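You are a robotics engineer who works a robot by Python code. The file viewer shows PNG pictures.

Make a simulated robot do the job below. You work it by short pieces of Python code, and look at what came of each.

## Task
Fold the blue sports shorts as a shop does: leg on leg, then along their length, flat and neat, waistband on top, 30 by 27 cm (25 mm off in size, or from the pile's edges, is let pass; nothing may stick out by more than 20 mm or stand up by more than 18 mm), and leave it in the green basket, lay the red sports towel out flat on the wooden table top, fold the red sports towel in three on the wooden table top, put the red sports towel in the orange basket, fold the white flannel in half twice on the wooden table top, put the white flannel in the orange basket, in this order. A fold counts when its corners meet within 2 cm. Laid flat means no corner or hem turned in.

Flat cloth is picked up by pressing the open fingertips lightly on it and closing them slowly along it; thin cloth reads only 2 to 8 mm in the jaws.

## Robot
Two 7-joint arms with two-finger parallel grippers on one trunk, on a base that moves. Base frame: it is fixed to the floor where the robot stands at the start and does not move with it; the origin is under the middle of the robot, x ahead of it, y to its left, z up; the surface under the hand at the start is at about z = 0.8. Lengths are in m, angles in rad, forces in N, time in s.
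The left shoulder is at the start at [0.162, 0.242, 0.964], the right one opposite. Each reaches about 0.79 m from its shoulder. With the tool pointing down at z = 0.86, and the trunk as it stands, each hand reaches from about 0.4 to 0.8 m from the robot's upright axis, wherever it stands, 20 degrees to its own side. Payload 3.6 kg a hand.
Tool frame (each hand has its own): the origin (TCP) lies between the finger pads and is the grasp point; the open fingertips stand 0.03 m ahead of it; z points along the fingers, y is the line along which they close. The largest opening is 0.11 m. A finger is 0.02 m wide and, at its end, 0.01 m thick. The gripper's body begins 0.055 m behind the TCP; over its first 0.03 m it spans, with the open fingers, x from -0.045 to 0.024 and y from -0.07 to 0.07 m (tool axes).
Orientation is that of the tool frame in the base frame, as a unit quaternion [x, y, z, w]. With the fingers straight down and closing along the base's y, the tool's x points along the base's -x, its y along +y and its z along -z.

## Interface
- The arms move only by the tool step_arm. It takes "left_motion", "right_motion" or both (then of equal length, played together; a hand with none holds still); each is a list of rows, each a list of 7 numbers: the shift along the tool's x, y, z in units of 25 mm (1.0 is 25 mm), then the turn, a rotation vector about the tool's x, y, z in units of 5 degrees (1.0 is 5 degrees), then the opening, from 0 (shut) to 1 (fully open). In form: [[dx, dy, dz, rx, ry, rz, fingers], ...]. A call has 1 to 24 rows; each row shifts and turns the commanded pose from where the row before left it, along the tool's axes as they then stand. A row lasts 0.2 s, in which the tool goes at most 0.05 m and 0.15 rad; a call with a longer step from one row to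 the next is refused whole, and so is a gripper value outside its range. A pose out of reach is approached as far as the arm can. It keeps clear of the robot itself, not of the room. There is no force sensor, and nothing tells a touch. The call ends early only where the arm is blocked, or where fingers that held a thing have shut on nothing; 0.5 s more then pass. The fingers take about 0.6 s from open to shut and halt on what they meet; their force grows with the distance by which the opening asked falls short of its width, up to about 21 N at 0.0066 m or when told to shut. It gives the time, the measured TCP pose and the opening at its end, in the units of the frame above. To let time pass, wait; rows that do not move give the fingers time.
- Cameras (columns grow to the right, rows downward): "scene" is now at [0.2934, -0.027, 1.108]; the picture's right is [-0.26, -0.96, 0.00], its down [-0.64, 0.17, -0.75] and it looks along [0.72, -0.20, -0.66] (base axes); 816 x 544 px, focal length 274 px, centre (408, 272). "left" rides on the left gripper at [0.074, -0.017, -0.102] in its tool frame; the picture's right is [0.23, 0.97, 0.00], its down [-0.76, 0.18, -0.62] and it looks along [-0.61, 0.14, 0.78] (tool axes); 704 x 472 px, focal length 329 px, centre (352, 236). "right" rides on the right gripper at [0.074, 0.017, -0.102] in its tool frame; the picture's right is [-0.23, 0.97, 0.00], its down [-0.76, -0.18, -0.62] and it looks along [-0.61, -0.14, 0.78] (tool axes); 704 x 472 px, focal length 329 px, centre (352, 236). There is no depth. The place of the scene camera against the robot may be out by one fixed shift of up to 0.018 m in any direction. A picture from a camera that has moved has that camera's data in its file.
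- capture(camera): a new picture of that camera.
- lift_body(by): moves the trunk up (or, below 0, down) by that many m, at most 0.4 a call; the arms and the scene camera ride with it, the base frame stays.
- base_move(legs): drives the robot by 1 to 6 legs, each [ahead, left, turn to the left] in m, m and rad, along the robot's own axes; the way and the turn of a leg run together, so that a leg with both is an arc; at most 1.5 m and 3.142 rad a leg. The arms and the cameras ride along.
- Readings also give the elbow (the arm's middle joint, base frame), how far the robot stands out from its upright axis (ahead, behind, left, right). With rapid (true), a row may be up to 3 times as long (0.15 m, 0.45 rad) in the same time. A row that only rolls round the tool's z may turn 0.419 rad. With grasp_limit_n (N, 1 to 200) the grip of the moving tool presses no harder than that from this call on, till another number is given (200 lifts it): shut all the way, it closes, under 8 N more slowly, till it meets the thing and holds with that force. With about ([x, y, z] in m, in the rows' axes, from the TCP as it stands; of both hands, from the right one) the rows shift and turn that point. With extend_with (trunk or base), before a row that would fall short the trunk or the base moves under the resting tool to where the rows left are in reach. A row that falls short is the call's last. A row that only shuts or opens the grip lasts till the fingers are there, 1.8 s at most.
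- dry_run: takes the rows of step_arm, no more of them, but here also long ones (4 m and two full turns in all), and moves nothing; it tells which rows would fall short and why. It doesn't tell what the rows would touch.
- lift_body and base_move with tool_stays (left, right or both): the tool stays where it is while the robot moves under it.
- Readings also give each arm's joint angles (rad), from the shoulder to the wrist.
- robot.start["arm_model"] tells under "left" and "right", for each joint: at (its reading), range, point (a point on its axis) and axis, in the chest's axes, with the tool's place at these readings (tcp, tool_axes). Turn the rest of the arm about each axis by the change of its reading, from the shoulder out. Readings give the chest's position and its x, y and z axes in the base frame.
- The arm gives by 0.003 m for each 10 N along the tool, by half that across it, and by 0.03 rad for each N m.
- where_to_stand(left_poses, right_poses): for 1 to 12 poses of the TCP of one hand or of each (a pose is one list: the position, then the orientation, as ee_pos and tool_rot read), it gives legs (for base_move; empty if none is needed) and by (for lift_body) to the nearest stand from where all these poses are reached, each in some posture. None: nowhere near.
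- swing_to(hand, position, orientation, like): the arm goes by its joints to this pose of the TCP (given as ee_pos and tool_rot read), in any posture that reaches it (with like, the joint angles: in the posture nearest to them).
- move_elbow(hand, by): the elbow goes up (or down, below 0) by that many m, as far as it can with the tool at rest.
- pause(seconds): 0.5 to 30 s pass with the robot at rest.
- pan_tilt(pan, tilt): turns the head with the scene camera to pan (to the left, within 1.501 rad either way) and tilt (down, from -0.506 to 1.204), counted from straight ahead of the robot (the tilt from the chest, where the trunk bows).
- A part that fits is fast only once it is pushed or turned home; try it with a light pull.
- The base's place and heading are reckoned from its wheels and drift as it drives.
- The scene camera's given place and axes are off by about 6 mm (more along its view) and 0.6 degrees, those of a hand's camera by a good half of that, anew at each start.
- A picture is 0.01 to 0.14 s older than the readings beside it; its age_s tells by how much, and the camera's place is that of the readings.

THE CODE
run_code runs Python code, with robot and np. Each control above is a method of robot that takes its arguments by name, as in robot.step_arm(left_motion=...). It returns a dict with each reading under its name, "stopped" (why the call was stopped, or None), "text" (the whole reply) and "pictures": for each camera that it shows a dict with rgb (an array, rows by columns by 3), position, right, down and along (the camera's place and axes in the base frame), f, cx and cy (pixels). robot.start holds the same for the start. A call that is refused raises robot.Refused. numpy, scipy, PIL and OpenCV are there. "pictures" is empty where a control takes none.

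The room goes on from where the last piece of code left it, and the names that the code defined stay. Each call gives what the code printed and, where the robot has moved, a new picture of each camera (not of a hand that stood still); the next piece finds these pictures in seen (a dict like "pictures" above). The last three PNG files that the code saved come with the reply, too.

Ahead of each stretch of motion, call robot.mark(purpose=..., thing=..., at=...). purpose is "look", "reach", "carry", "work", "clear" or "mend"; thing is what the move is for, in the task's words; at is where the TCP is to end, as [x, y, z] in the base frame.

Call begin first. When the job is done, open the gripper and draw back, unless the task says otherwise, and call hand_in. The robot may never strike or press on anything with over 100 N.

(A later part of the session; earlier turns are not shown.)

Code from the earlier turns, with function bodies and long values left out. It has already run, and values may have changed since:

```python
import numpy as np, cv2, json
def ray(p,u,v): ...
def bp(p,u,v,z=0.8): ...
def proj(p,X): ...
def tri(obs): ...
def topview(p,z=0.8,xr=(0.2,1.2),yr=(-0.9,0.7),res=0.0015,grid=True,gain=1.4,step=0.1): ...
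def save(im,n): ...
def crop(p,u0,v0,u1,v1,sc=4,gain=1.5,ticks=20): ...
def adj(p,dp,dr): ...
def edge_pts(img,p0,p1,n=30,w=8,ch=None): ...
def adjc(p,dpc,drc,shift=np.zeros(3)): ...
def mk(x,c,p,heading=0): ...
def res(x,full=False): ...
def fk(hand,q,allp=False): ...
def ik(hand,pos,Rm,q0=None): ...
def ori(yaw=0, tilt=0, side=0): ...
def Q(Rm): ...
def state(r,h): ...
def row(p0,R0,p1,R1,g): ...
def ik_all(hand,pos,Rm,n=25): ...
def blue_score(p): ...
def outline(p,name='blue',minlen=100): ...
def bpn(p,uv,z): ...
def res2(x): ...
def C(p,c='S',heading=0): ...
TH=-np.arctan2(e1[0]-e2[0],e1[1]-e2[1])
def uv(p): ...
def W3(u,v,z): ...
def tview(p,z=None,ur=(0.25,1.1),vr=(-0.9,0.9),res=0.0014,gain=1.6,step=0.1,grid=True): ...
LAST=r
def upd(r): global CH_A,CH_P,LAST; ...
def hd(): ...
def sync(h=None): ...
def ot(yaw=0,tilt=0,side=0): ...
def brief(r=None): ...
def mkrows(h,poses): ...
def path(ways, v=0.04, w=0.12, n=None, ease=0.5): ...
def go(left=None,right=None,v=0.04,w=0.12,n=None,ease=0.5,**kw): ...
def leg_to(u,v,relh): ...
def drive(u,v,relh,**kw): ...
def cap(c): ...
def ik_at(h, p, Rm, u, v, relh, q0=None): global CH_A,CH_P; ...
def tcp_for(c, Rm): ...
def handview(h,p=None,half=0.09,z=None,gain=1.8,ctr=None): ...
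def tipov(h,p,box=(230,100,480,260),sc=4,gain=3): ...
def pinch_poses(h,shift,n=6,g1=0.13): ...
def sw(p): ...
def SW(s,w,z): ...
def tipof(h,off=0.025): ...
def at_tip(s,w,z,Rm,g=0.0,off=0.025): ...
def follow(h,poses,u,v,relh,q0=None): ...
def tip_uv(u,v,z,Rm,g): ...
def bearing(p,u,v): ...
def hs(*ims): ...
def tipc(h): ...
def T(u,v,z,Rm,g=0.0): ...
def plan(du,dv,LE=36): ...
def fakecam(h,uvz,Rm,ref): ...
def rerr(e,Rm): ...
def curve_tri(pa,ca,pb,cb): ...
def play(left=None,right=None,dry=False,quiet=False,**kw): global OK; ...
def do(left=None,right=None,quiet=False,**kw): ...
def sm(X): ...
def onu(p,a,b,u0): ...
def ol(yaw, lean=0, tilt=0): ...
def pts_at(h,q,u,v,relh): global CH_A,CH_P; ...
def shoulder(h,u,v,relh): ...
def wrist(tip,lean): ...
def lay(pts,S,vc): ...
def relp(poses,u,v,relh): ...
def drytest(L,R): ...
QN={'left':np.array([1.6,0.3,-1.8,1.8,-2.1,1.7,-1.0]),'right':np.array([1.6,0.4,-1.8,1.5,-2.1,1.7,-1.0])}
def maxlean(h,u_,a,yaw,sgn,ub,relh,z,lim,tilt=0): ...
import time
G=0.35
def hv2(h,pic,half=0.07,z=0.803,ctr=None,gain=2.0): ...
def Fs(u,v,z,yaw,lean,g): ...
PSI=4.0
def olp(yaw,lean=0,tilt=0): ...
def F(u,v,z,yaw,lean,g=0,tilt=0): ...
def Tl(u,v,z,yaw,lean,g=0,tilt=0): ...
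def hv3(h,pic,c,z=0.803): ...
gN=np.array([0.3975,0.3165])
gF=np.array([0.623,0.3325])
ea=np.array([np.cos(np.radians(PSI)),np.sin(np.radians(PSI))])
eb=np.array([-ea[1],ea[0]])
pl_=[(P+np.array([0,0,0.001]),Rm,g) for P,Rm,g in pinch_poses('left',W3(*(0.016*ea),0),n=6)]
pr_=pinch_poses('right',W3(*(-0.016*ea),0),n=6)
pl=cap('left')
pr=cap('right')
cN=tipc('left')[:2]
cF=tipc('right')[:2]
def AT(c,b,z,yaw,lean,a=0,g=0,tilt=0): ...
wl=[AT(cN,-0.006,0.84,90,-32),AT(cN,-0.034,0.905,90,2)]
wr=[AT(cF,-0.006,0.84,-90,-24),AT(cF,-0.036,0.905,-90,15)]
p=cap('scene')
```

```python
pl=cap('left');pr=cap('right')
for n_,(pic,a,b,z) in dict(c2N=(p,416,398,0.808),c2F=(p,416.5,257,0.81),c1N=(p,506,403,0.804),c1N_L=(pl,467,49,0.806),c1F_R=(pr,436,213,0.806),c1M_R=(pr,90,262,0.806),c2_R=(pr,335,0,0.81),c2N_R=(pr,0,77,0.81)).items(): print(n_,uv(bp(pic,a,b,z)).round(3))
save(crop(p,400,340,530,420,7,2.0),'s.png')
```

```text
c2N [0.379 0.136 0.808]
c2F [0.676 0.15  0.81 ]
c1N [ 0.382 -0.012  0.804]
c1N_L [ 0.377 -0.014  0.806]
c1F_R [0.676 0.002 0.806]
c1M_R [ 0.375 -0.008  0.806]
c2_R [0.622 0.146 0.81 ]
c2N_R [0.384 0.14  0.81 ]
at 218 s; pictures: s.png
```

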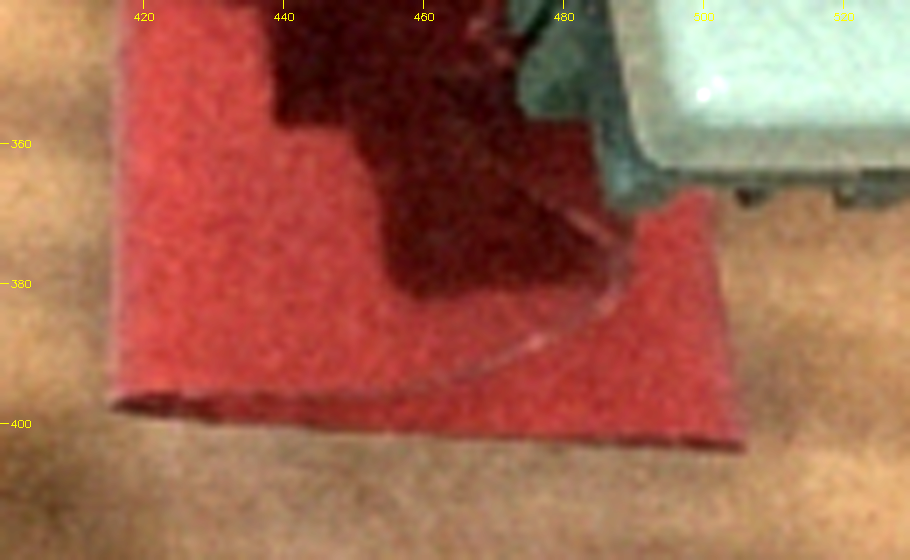

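```python
pts=[(416,397,0.379),(435,396,0.381),(455,394,0.384),(475,388,0.39),(487,381,0.396),(489,376,0.40),(484,371,0.405),(472,365,0.412)]
P=np.array([onu(p,a,b,u0) for a,b,u0 in pts]);print(P.round(3),np.linalg.norm(np.diff(P,axis=0),axis=1).sum())
save(crop(pr,0,0,470,300,2,2.4),'r.png');save(crop(pl,120,0,520,260,2,2.8),'l.png')
ims=[cap('scene')['rgb'].astype(float) for i in range(6)];pa=dict(p);pa['rgb']=np.mean(ims,0).astype(np.uint8)
save(crop(pa,405,375,470,412,14,2.4,ticks=10),'s.png')
```

```text
[[0.379 0.136 0.817]
 [0.381 0.106 0.825]
 [0.384 0.075 0.835]
 [0.39  0.047 0.856]
 [0.396 0.033 0.877]
 [0.4   0.033 0.89 ]
 [0.405 0.041 0.895]
 [0.412 0.058 0.897]] 0.16797776701032263
at 218 s; pictures: r.png, l.png, s.png
```

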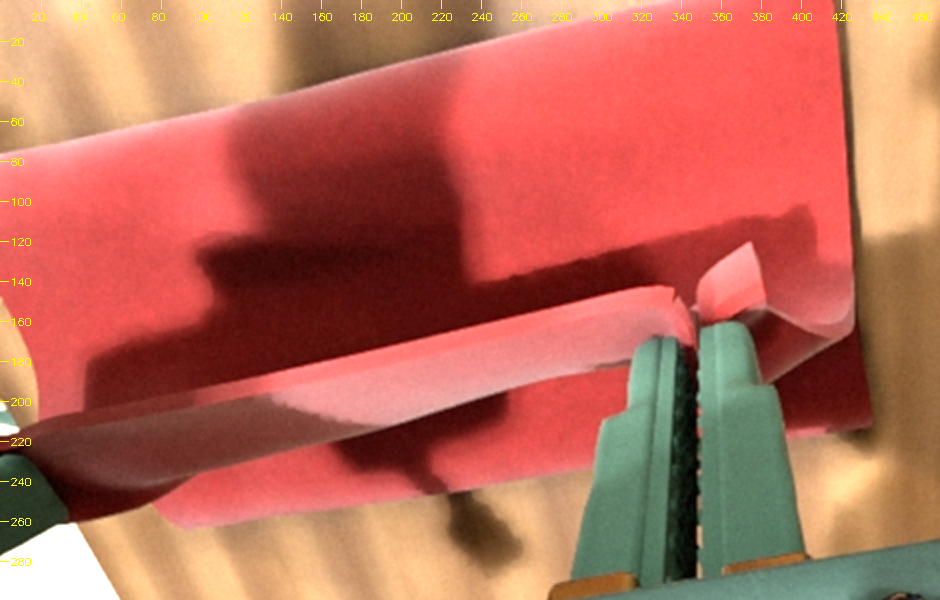

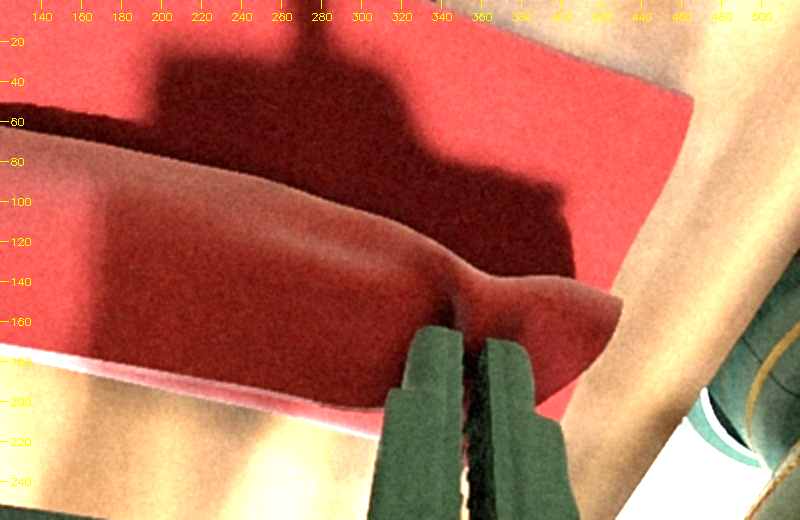

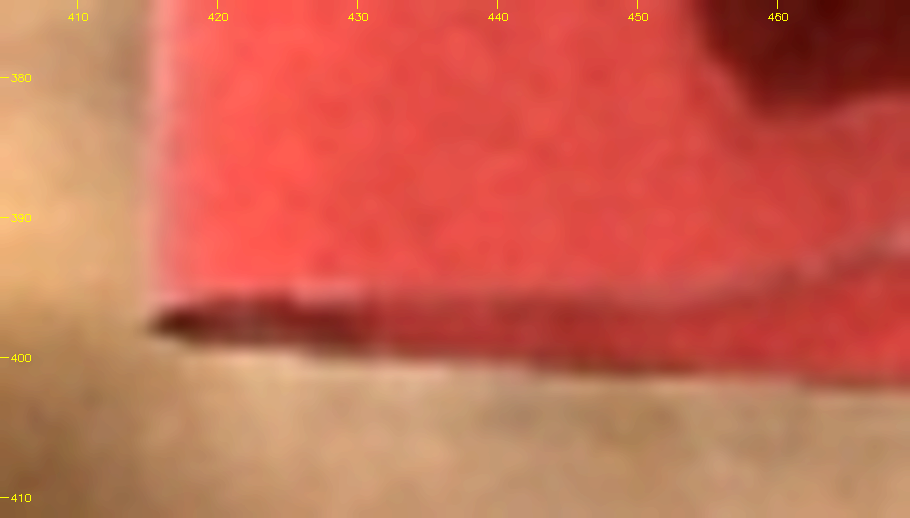

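```python
cN=tipc('left')[:2];cF=tipc('right')[:2]
wl=[AT(cN,0.048,0.94,90,0,0.001),AT(cN,0.098,0.972,90,-4,0.002),AT(cN,0.150,0.958,90,-8,0.003)]
wr=[AT(cF,0.046,0.94,-90,15,0.001),AT(cF,0.094,0.972,-90,15,0.002),AT(cF,0.142,0.958,-90,15,0.003)]
robot.mark(purpose='mend',thing='red sports towel',at=wr[-1][0].tolist())
do(left=wl,right=wr,v=0.025)
p=cap('scene');pl=cap('left');pr=cap('right');save(crop(p,330,220,540,420,4,1.8),'s.png')
```

```text
left uv [0.4243 0.1974 0.9882] err mm [ 0.8 -0.5  0.5] rot err [0.2 0.2 0.1] gap 0.004 q [1.69, 0.5, -1.49, 2.39, -2.17, 1.82, -0.26] elbow [0.46 0.51 1.16]
right uv [0.6203 0.189  0.9869] err mm [-0.3 -0.6 -0.1] rot err [ 0.1 -0.1  0.1] gap 0.0036 q [1.6, 0.2, -1.38, 1.5, -2.18, 1.77, -0.85] elbow [ 0.53 -0.13  1.13]
t 221.0 base uv [0.1256 0.1147] rel heading 4.09 chest z 1.1702 stopped None
at 221 s; pictures: scene, right, left, s.png
```

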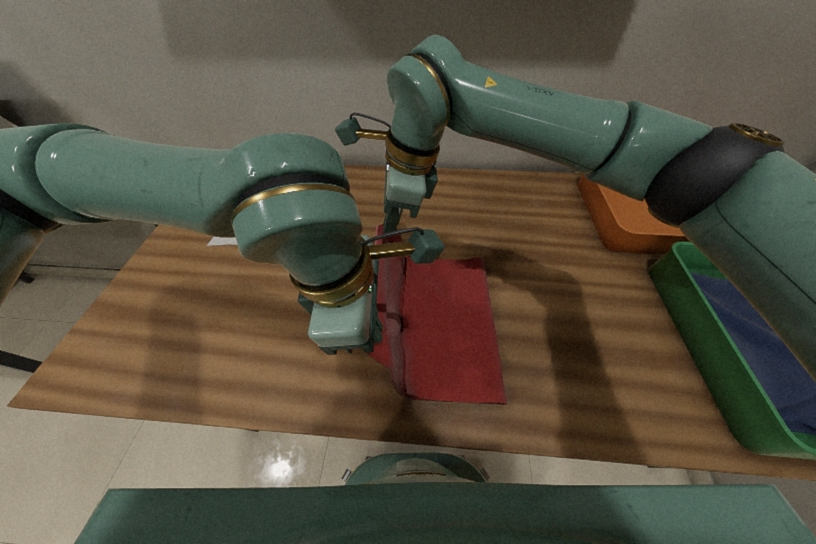

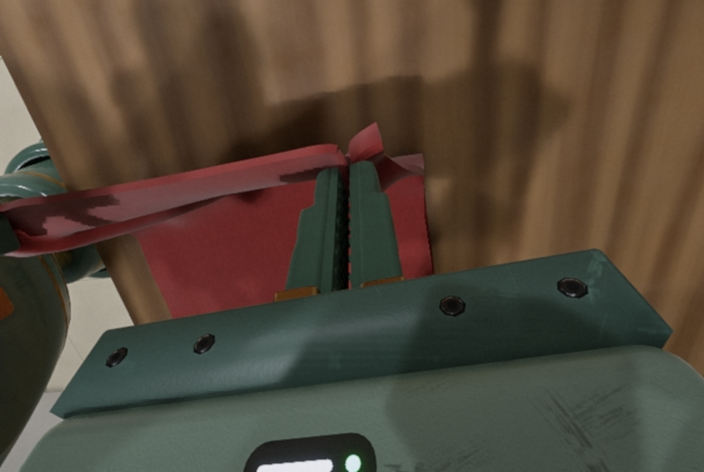

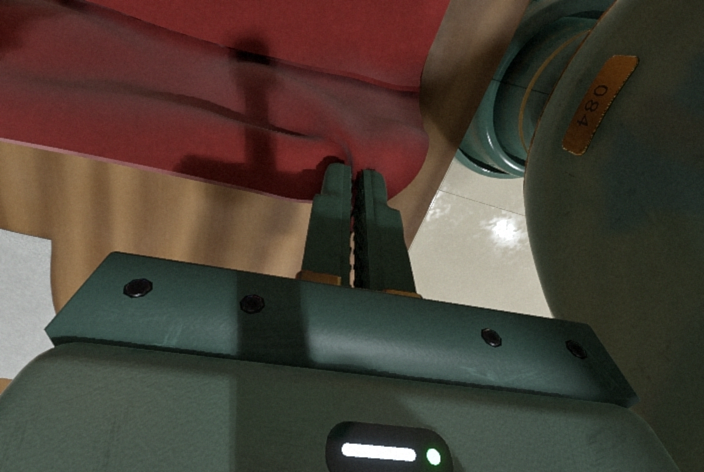

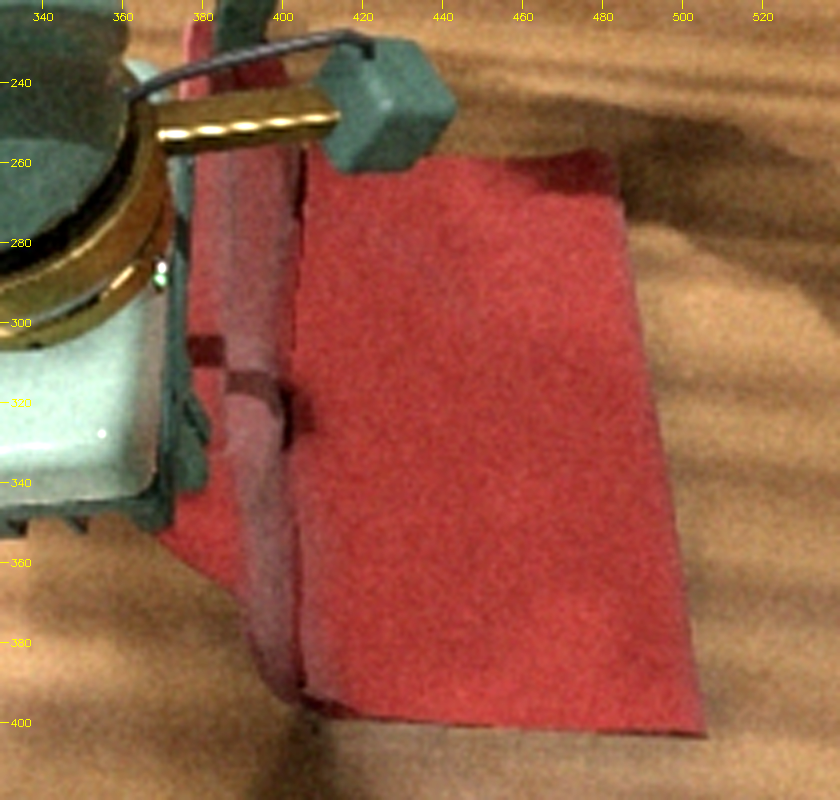

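```python
cN=tipc('left')[:2];cF=tipc('right')[:2];print(cN,cF)
wl=[AT(cN,-0.018,0.926,90,-2),AT(cN,-0.068,0.886,90,10),AT(cN,-0.112,0.853,90,19),AT(cN,-0.138,0.834,90,21)]
wr=[AT(cF,-0.018,0.926,-90,22),AT(cF,-0.068,0.886,-90,36),AT(cF,-0.114,0.853,-90,48),AT(cF,-0.142,0.836,-90,55)]
robot.mark(purpose='work',thing='red sports towel',at=wr[-1][0].tolist())
print(drytest(wl+[AT(cN,-0.165,0.826,90,15)],wr+[AT(cF,-0.17,0.83,-90,58)]))
print(follow('right',wr+[AT(cF,-0.17,0.83,-90,58)],0.1256,0.1147,4.09))
do(left=wl,right=wr,v=0.02)
p=cap('scene');pl=cap('left');pr=cap('right');save(crop(p,360,220,570,420,4,1.8),'s.png')
```

```text
[0.42380496 0.19371424] [0.62006073 0.19738333]
every row is in reach
[([1.47, 0.32, -1.33, 1.59, -2.18, 1.63, -0.85], 0.0, 0.0, [0.52, -0.17, 1.09]), ([1.21, 0.55, -1.18, 1.68, -2.05, 1.39, -1.0], 0.0, 0.0, [0.48, -0.24, 1.04]), ([0.99, 0.68, -1.03, 1.63, -1.82, 1.24, -1.29], 0.0, 0.0, [0.43, -0.28, 1.0]), ([0.87, 0.72, -0.94, 1.55, -1.65, 1.23, -1.54], 0.0, 0.0, [0.41, -0.29, 0.99]), ([0.83, 0.75, -0.89, 1.49, -1.56, 1.26, -1.69], 0.0, 0.0, [0.4, -0.3, 0.99])]
left uv [0.4352 0.0445 0.8627] err mm [ 1.  -0.8  0.7] rot err [0.1 0.2 0.2] gap 0.004 q [1.63, -0.35, -1.9, 1.49, -2.19, 1.98, -0.36] elbow [0.47 0.25 1.13]
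right uv [0.632  0.0304 0.853 ] err mm [ 0.3 -0.8 -0.2] rot err [ 0.  -0.1 -0.3] gap 0.0036 q [0.87, 0.72, -0.95, 1.55, -1.64, 1.21, -1.53] elbow [ 0.41 -0.29  0.99]
t 224.0 base uv [0.1256 0.1147] rel heading 4.09 chest z 1.1706 stopped None
at 224 s; pictures: scene, right, left, s.png
```

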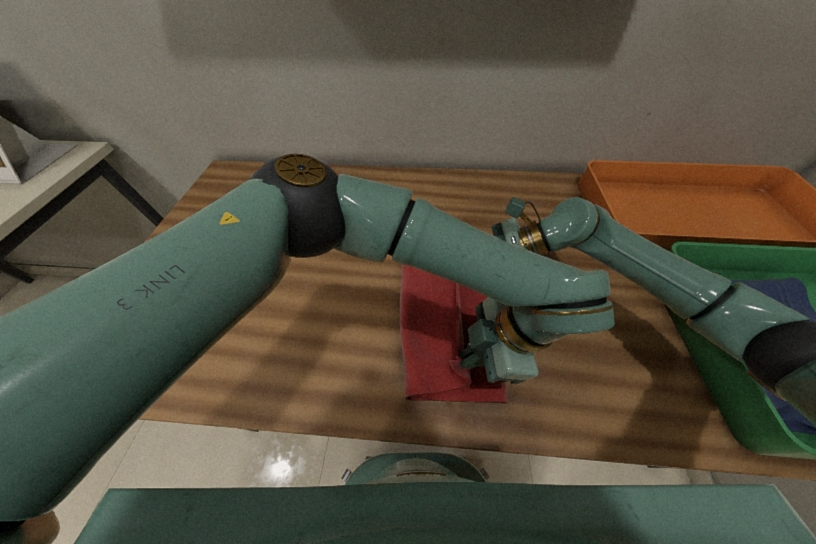

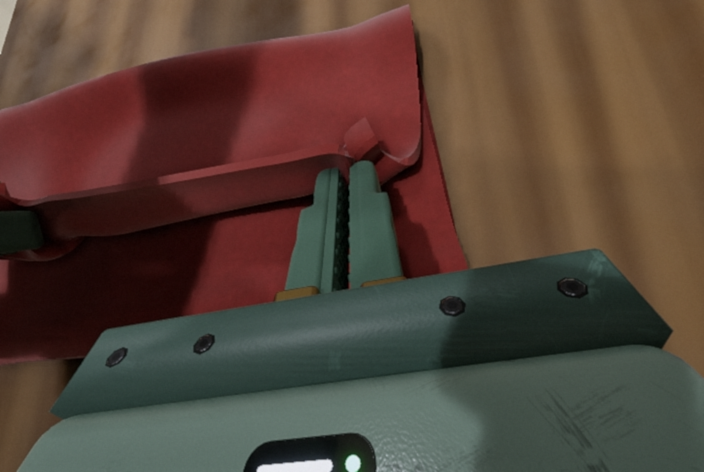

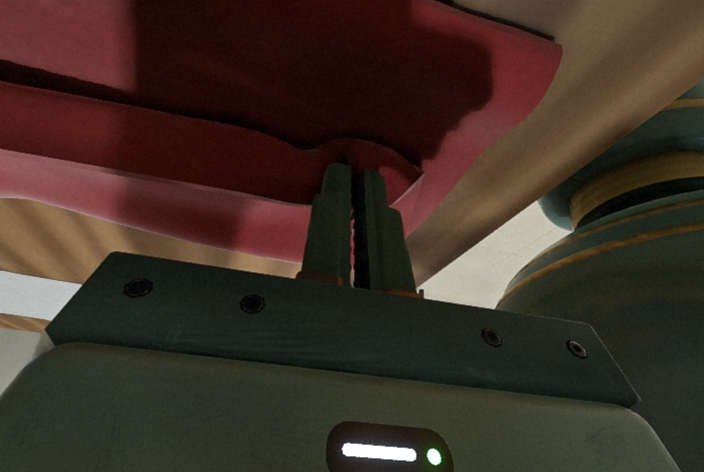

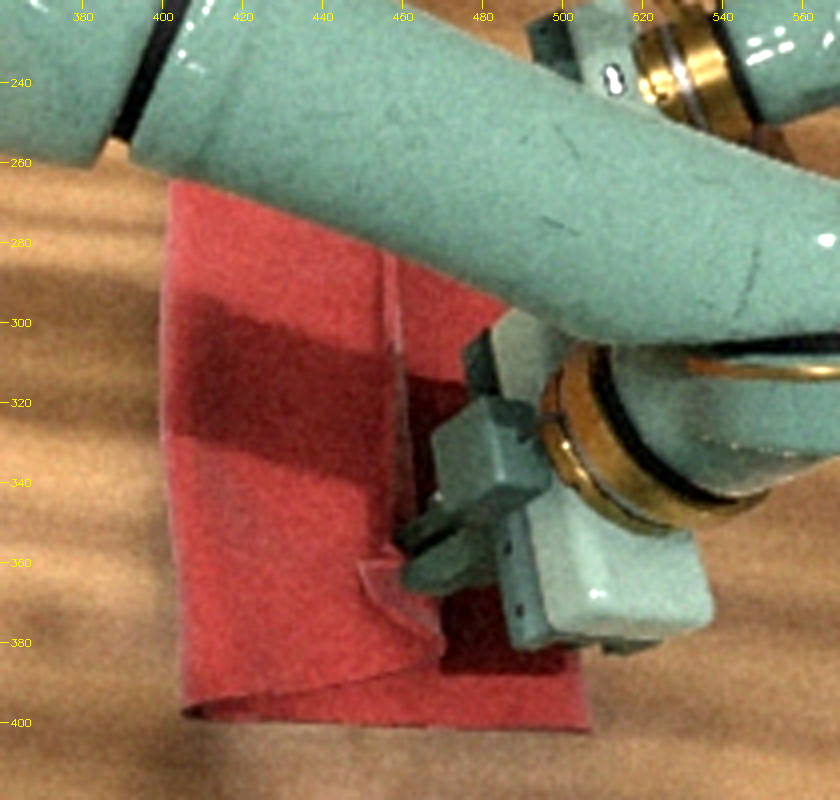

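```python
for n_,(pic,a,b,z) in dict(c2N=(p,405,397,0.808),c2M=(p,399.5,315,0.81),c2F=(p,402,265,0.81),c1N=(p,506.5,402,0.804),c2F_R=(pr,409,5,0.815),c1N_L=(pl,562,45,0.806)).items(): print(n_,uv(bp(pic,a,b,z)).round(3))
wl=[AT(cN,-0.146,0.825,90,21,-0.002)];wr=[AT(cF,-0.162,0.828,-90,58,-0.001)]
do(left=wl,right=wr,v=0.008)
p=cap('scene');pl=cap('left');pr=cap('right');save(crop(p,360,220,570,420,4,1.8),'s.png')
```

```text
c2N [0.379 0.155 0.808]
c2M [0.528 0.177 0.81 ]
c2F [0.651 0.181 0.81 ]
c1N [ 0.383 -0.013  0.804]
c2F_R [0.666 0.178 0.815]
c1N_L [ 0.38  -0.017  0.806]
left uv [0.4337 0.0366 0.855 ] err mm [ 0.9 -0.6  2. ] rot err [ 0.2 -0.2  0.2] gap 0.0042 q [1.61, -0.39, -1.92, 1.44, -2.2, 1.97, -0.36] elbow [0.47 0.24 1.12]
right uv [0.6316 0.01   0.8438] err mm [-0.5 -0.4 -0.1] rot err [-0.1  0.1 -0. ] gap 0.0036 q [0.83, 0.74, -0.91, 1.5, -1.56, 1.24, -1.67] elbow [ 0.4  -0.3   0.99]
t 225.2 base uv [0.1256 0.1147] rel heading 4.09 chest z 1.1707 stopped None
at 225 s; pictures: scene, right, left, s.png
```

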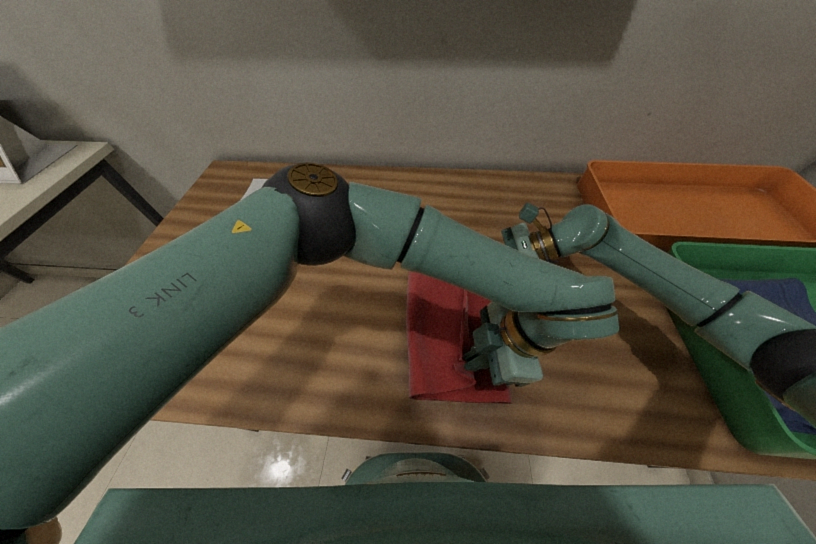

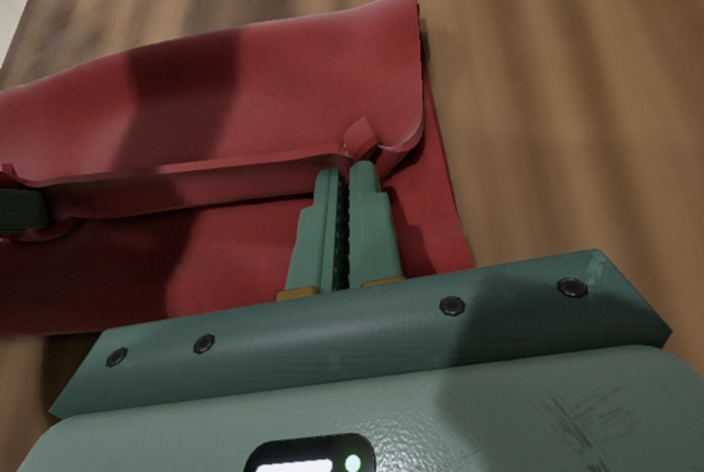

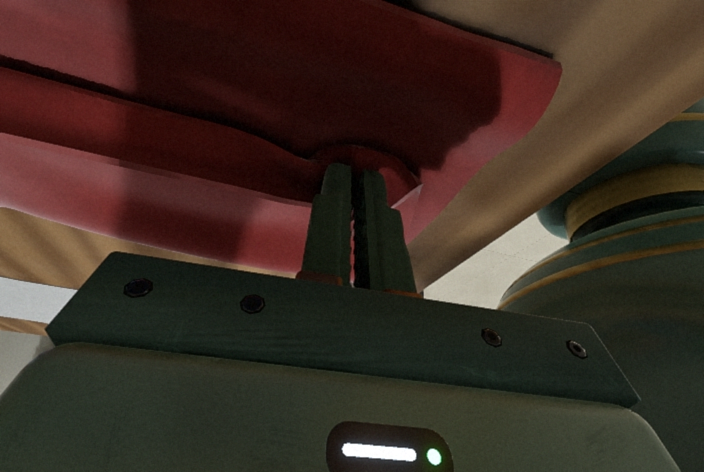

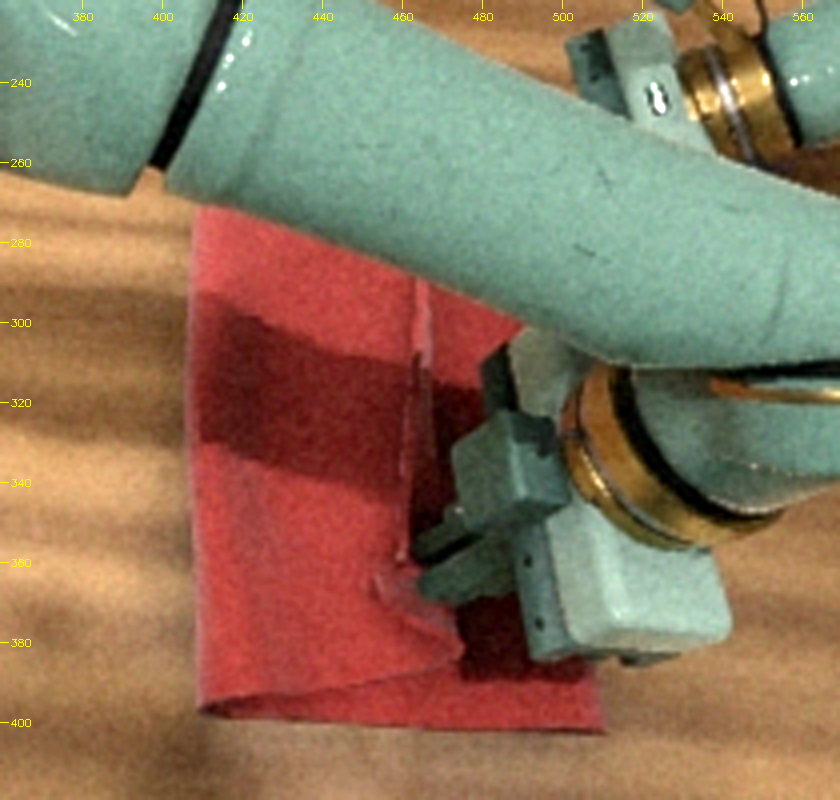

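```python
robot.mark(purpose='clear',thing='red sports towel',at=AT(cF,-0.19,0.90,-90,35)[0].tolist())
L=[AT(cN,-0.146,0.828,90,21,-0.002,0.15),AT(cN,-0.146,0.832,90,20,-0.002,0.28),AT(cN,-0.147,0.842,90,18,-0.002,0.35),AT(cN,-0.148,0.858,90,14,-0.002,0.35),AT(cN,-0.149,0.875,90,9,-0.002,0.35),AT(cN,-0.15,0.888,90,4,-0.002,0.35),AT(cN,-0.15,0.895,90,1,-0.002,0.35)]
R=[AT(cF,-0.162,0.829,-90,58,-0.001,0.15),AT(cF,-0.163,0.831,-90,58,-0.001,0.28),AT(cF,-0.168,0.839,-90,55,-0.001,0.35),AT(cF,-0.176,0.855,-90,50,-0.001,0.35),AT(cF,-0.183,0.874,-90,44,-0.001,0.35),AT(cF,-0.188,0.888,-90,38,-0.001,0.35),AT(cF,-0.19,0.895,-90,34,-0.001,0.35)]
play(left=L,right=R,dry=True)
if OK: play(left=L,right=R)
p=cap('scene');a=crop(p,360,220,570,420,3,1.8);time.sleep(2.0)
p=cap('scene');pl=cap('left');pr=cap('right');save(hs(a,crop(p,360,220,570,420,3,1.8)),'s.png')
```

```text
left uv [0.4325 0.042  0.9264] err mm [ 0.2 -1.4  1.4] rot err [ 0.1 -0.2  0. ] gap 0.0382 q [1.64, -0.12, -1.66, 1.83, -2.28, 1.87, -0.2] elbow [0.49 0.32 1.14]
right uv [ 0.6331 -0.0101  0.9192] err mm [-0.4 -1.1 -0.7] rot err [ 0.3 -0.1 -0.2] gap 0.0388 q [1.17, 0.84, -1.09, 1.74, -1.93, 1.48, -1.24] elbow [ 0.43 -0.32  1.06]
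t 227.1 base uv [0.1256 0.1147] rel heading 4.09 chest z 1.1711 stopped None
at 227 s; pictures: scene, right, left, s.png
```

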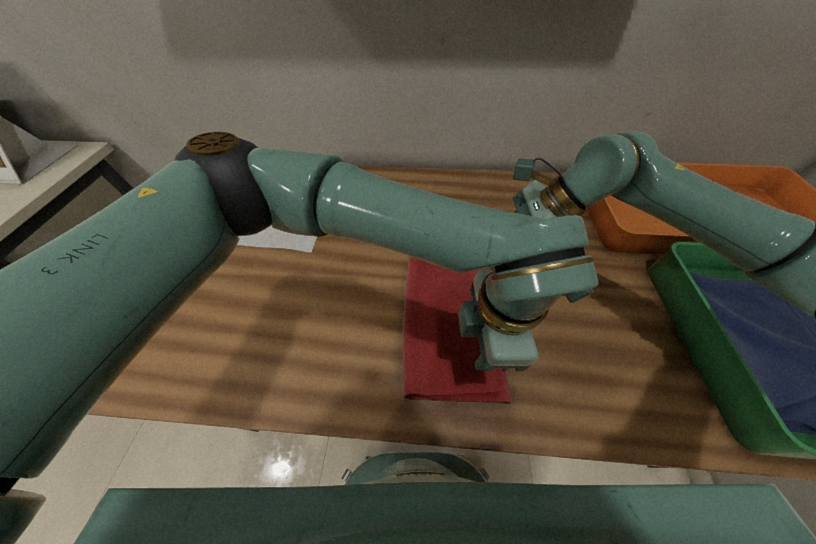

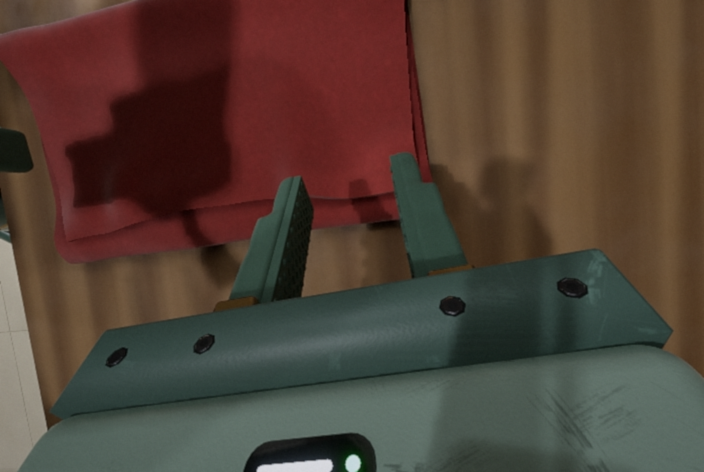

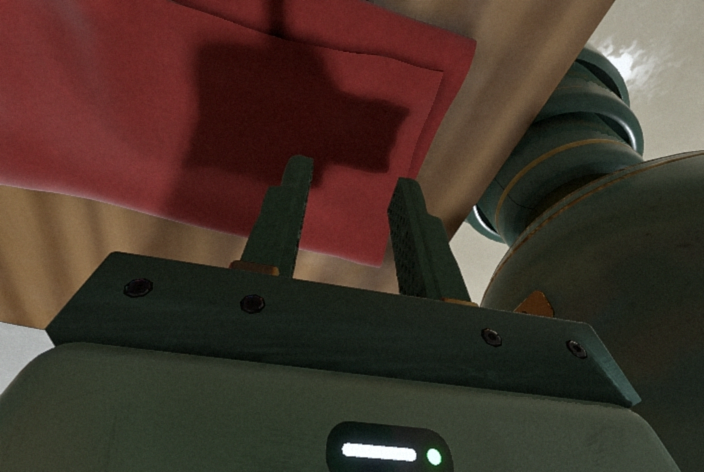

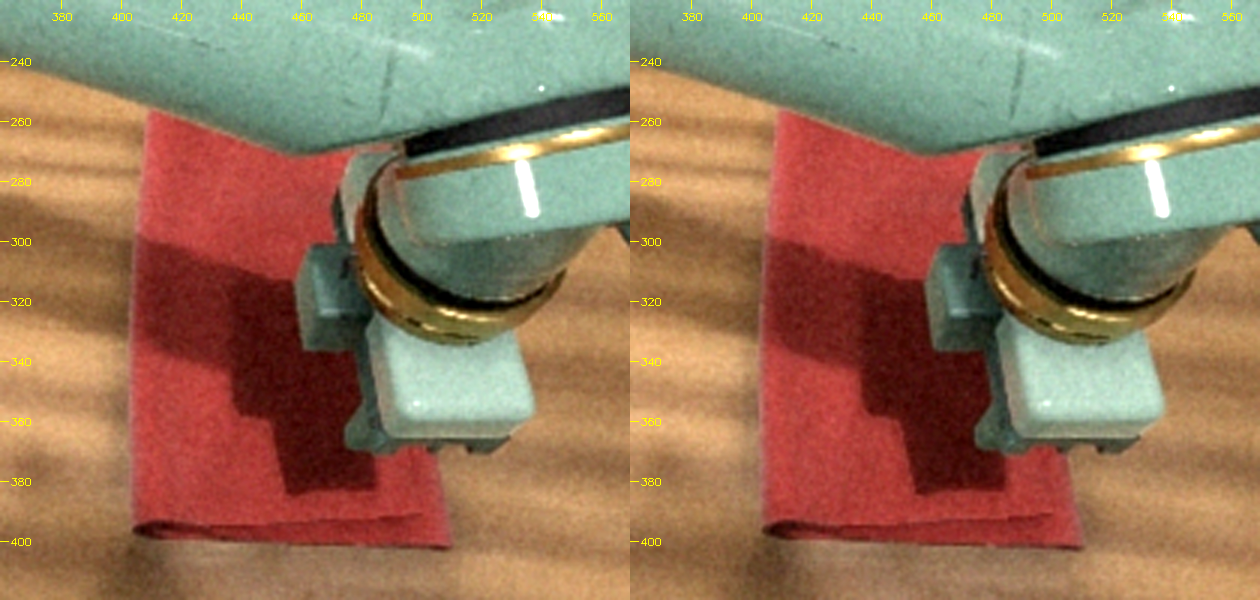

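```python
save(tview(pl,0.811,(0.35,0.55),(-0.06,0.20),res=0.0003,step=0.02,gain=3.0),'l.png')
save(tview(pr,0.811,(0.35,0.72),(-0.06,0.16),res=0.0004,step=0.02,gain=2.5),'r.png')
save(hs(crop(pl,360,10,500,130,5,3.0),crop(pr,330,130,470,250,5,3.0)),'h.png')
X,e=tri([(pl,443,71),(p,500,391)]);print('top near corner',uv(X).round(4),e)
X,e=tri([(pl,443,71),(pr,64,240)]);print('top near corner LR',uv(X).round(4),e)
X,e=tri([(pl,476,41),(p,510,401)]);print('crease near corner',uv(X).round(4),e)
```

```text
top near corner [ 0.3951 -0.0024  0.8185] [array([-3.6,  2.2]), array([1.2, 0.9])]
top near corner LR [ 0.3932 -0.0013  0.8187] [array([-1.5,  5.4]), array([1.7, 3.4])]
crease near corner [ 0.3823 -0.0201  0.8098] [array([-5.1,  3.6]), array([1.7, 1.1])]
at 227 s; pictures: l.png, r.png, h.png
```

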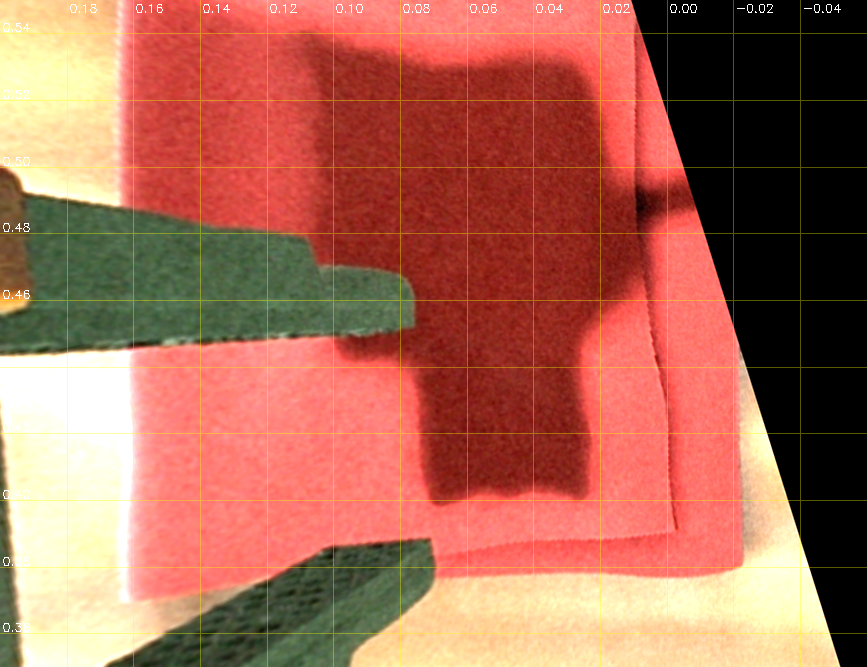

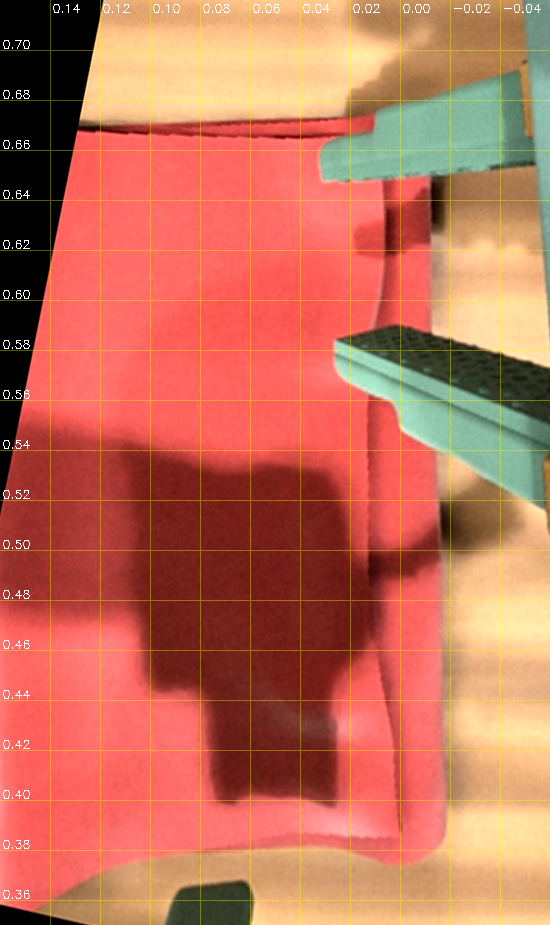

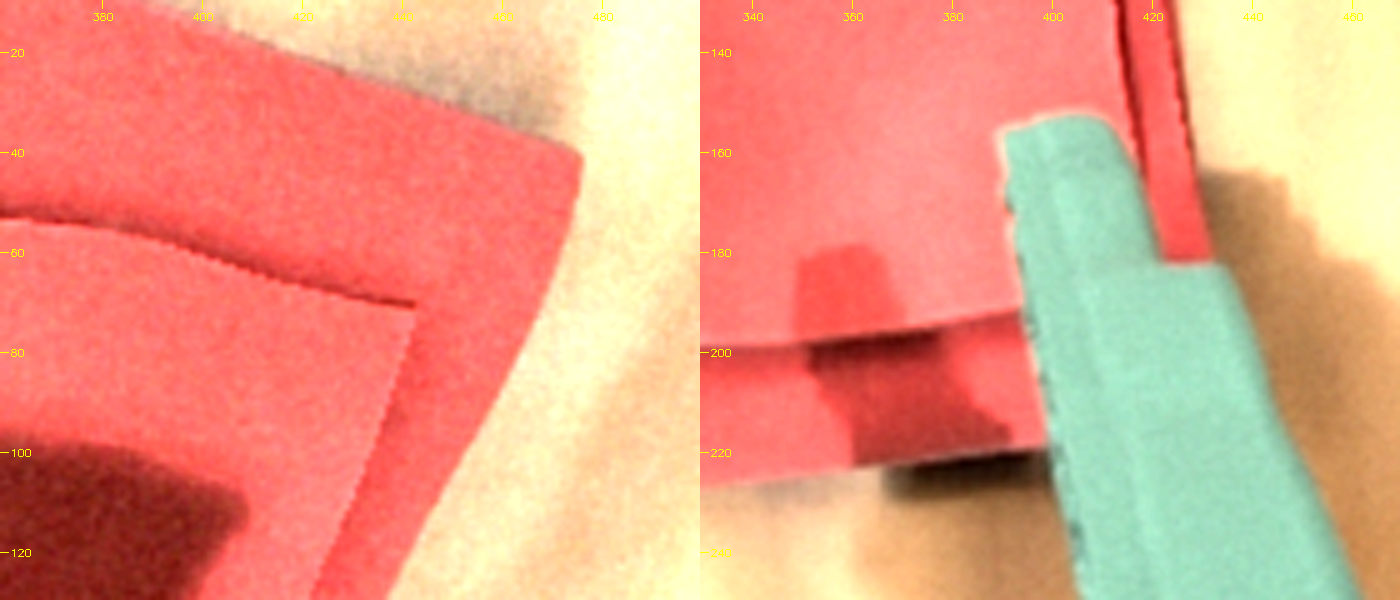

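```python
PSI=2.0
ea=np.array([np.cos(np.radians(PSI)),np.sin(np.radians(PSI))]);eb=np.array([-ea[1],ea[0]])
def PIN(u,v,z,yaw,lean,gap,tilt=0):
    # (u,v,z): bottom edge of the inner (left, +v) finger's inner face
    Rm=olp(yaw,lean,tilt);y=Rm[:,1]*np.sign(uv(Rm[:,1])[1])
    return (W3(u,v,z)-y*gap/2-0.03*Rm[:,2],Rm,gap/0.11)
B2=(0.125,0.04,2.0)
preL=PIN(0.406,0.010,0.865,180,14,0.032);preR=PIN(0.648,0.018,0.865,-180,14,0.032)
pL,pR=relp([preL,preR],*B2)
L=relp([PIN(0.406,0.010,0.815,180,16,0.032),PIN(0.40,-0.004,0.815,180,22,0.018)],*B2);R=relp([PIN(0.648,0.018,0.815,-180,16,0.032),PIN(0.652,0.004,0.815,-180,22,0.018)],*B2)
print(drytest([pL]+L,[pR]+R))
b=uv(LAST['robot x, y, heading'][:2]);rh=np.degrees(LAST['robot x, y, heading'][2]-TH)
print(follow('left',[pL]+L,b[0],b[1],rh));print(follow('right',[pR]+R,b[0],b[1],rh))
print(follow('right',[T(0.95,-0.56,0.96,ol(-270,0,40)),T(0.80,-0.56,0.82,ol(-270,0,5))],0.22,-0.38,0,q0=np.array([1.6,0.4,-1.8,1.2,-2.1,1.7,2.0])))
print(follow('left',[T(0.95,-0.345,0.96,ol(90,0,40)),T(0.80,-0.345,0.82,ol(90,0,5))],0.22,-0.38,0,q0=QN['left']))
```

```text
every row is in reach
[([1.4, -0.15, -1.64, 1.81, -2.68, 2.36, 1.1], 0.0, 0.0, [0.48, 0.31, 1.07]), ([1.31, -0.17, -1.73, 1.71, -2.73, 2.28, 1.09], 0.0, 0.0, [0.46, 0.3, 1.04]), ([1.34, -0.27, -1.78, 1.59, -2.69, 2.35, 1.06], 0.0, 0.0, [0.46, 0.27, 1.05])]
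[([1.22, 0.38, -1.12, 1.53, -2.54, 1.9, 0.39], 0.0, 0.0, [0.49, -0.19, 1.03]), ([1.11, 0.37, -1.1, 1.47, -2.55, 1.77, 0.37], 0.0, 0.0, [0.48, -0.19, 1.0]), ([1.05, 0.42, -1.02, 1.47, -2.47, 1.7, 0.31], 0.0, 0.0, [0.46, -0.2, 0.99])]
[([1.69, 0.49, -1.63, 1.27, -2.47, 1.2, 2.21], 0.0, 0.0, [0.58, -0.74, 1.15]), ([1.56, 0.52, -1.72, 1.35, -2.17, 1.49, 2.01], 0.0, 0.0, [0.58, -0.75, 1.12])]
[([1.73, 0.09, -1.72, 1.0, -2.46, 1.25, -0.8], 0.0, 0.0, [0.61, -0.14, 1.16]), ([1.56, 0.12, -1.74, 1.1, -2.16, 1.52, -1.0], 0.0, 0.0, [0.6, -0.13, 1.11])]
at 227 s; pictures: scene
```

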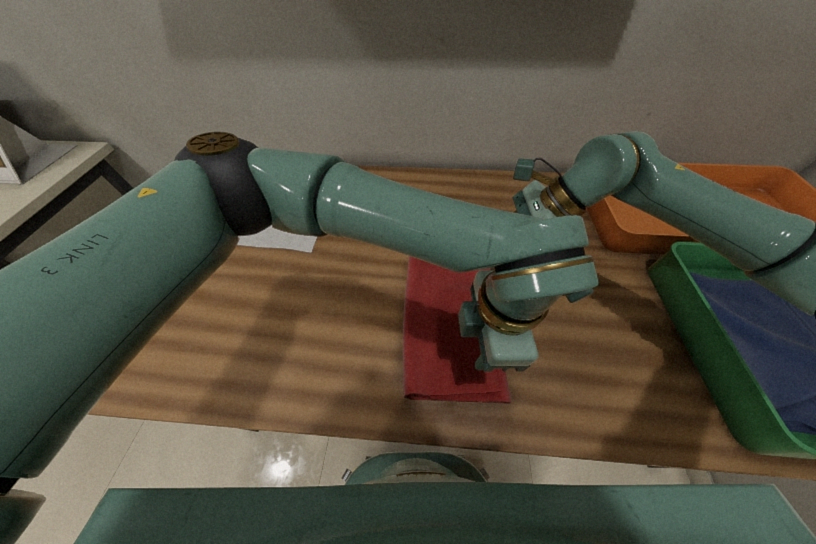

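```python
robot.mark(purpose='mend',thing='red sports towel',at=PIN(0.648,0.018,0.815,-180,16,0.032)[0].tolist())
if do(left=[pL],right=[pR],v=0.03,w=0.14,quiet=True):
    drive(B2[0],B2[1]-0.005,B2[2])
pl=cap('left');pr=cap('right');p=cap('scene')
save(hs(hv3('left',pl,np.array([0.41,0.0]),0.813),hv3('right',pr,np.array([0.645,0.0]),0.813)),'h.png')
```

```text
left uv [ 0.4066 -0.0191  0.8907] err mm [0. 0. 0.] rot err [0. 0. 0.] gap 0.0322 q [1.49, -0.16, -1.7, 1.81, -2.5, 2.2, 1.22] elbow [0.49 0.21 1.09]
right uv [ 0.6485 -0.0114  0.89  ] err mm [0. 0. 0.] rot err [0. 0. 0.] gap 0.0328 q [1.25, 0.4, -1.17, 1.54, -2.49, 1.86, 0.42] elbow [ 0.48 -0.29  1.04]
t 231.9 base uv [0.1229 0.037 ] rel heading 2.09 chest z 1.1704 stopped None
at 232 s; pictures: scene, right, left, h.png
```

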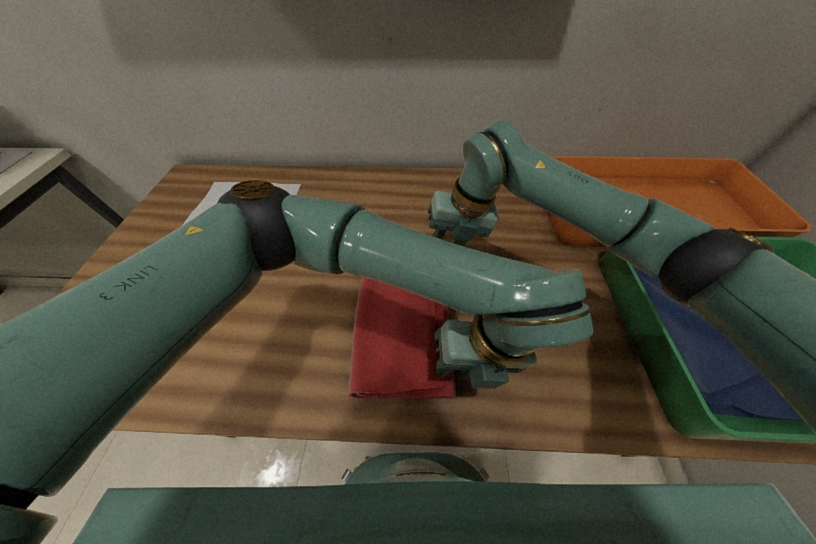

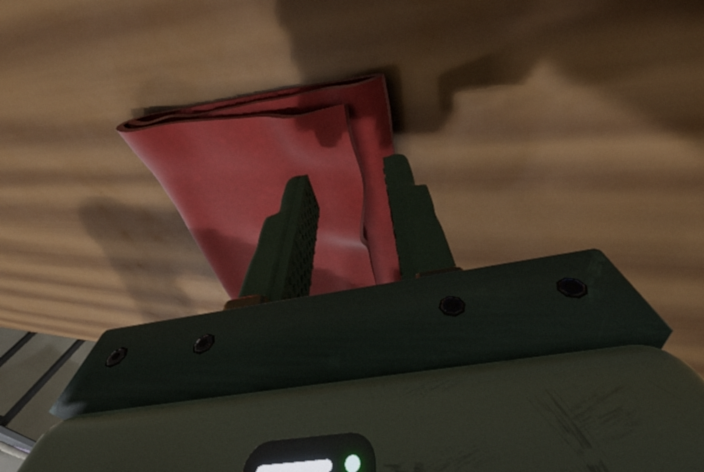

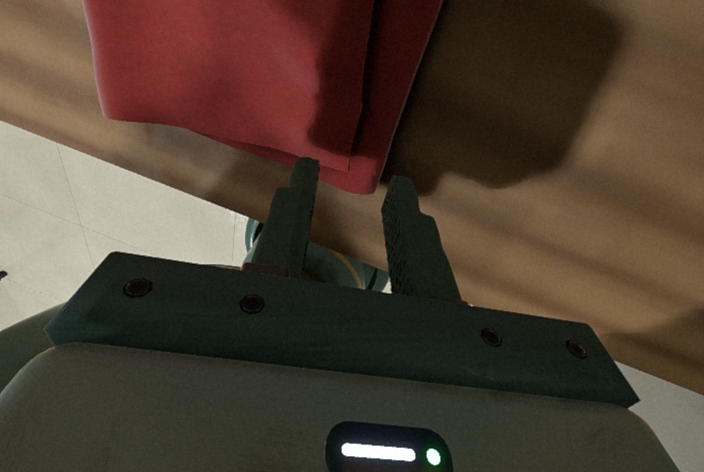

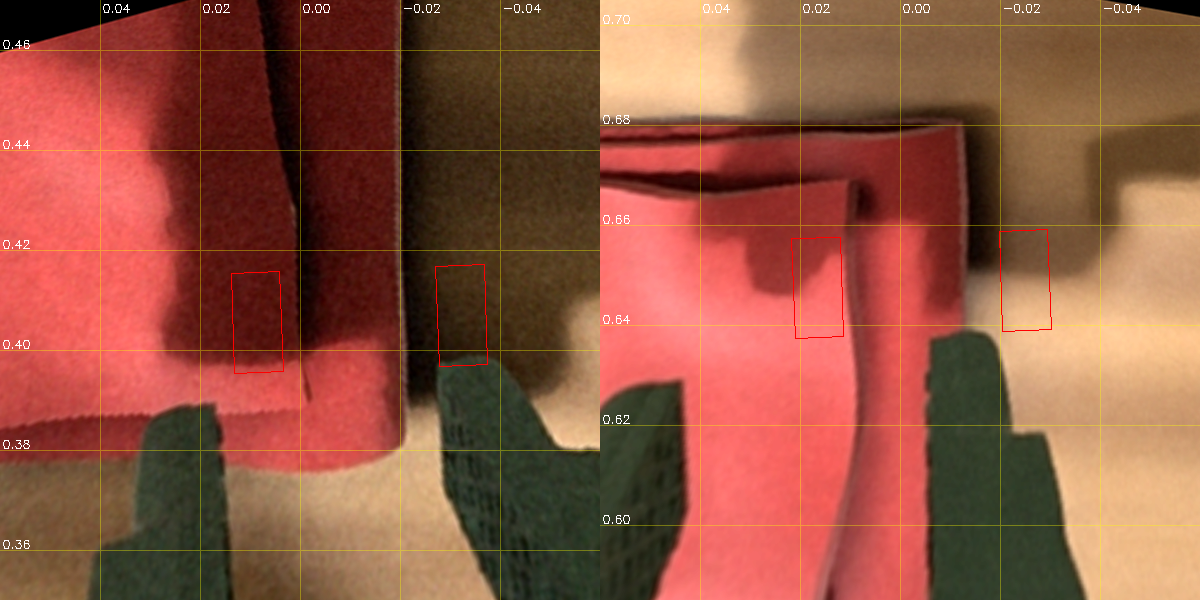

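```python
save(crop(pr,100,50,420,180,4,2.5),'r0.png')
do(left=[PIN(0.406,0.009,0.8155,180,15,0.032)],right=[PIN(0.652,0.018,0.814,-180,15,0.032)],v=0.015)
pl=cap('left');pr=cap('right')
save(hs(crop(pl,240,80,460,260,3,3),crop(pr,240,80,460,260,3,3)),'h.png')
```

```text
left uv [ 0.4073 -0.0135  0.8405] err mm [0.5 0.7 0.2] rot err [-0.2  0.1  0.2] gap 0.032 q [1.43, -0.16, -1.81, 1.75, -2.5, 2.07, 1.27] elbow [0.48 0.21 1.07]
right uv [ 0.6533 -0.0054  0.839 ] err mm [ 0.5 -0.2  0.2] rot err [-0.  -0.   0.2] gap 0.0298 q [1.16, 0.36, -1.17, 1.44, -2.5, 1.73, 0.4] elbow [ 0.47 -0.28  1.02]
t 234.3 base uv [0.1229 0.0373] rel heading 2.2 chest z 1.1706 stopped None
at 234 s; pictures: scene, right, left, r0.png, h.png
```

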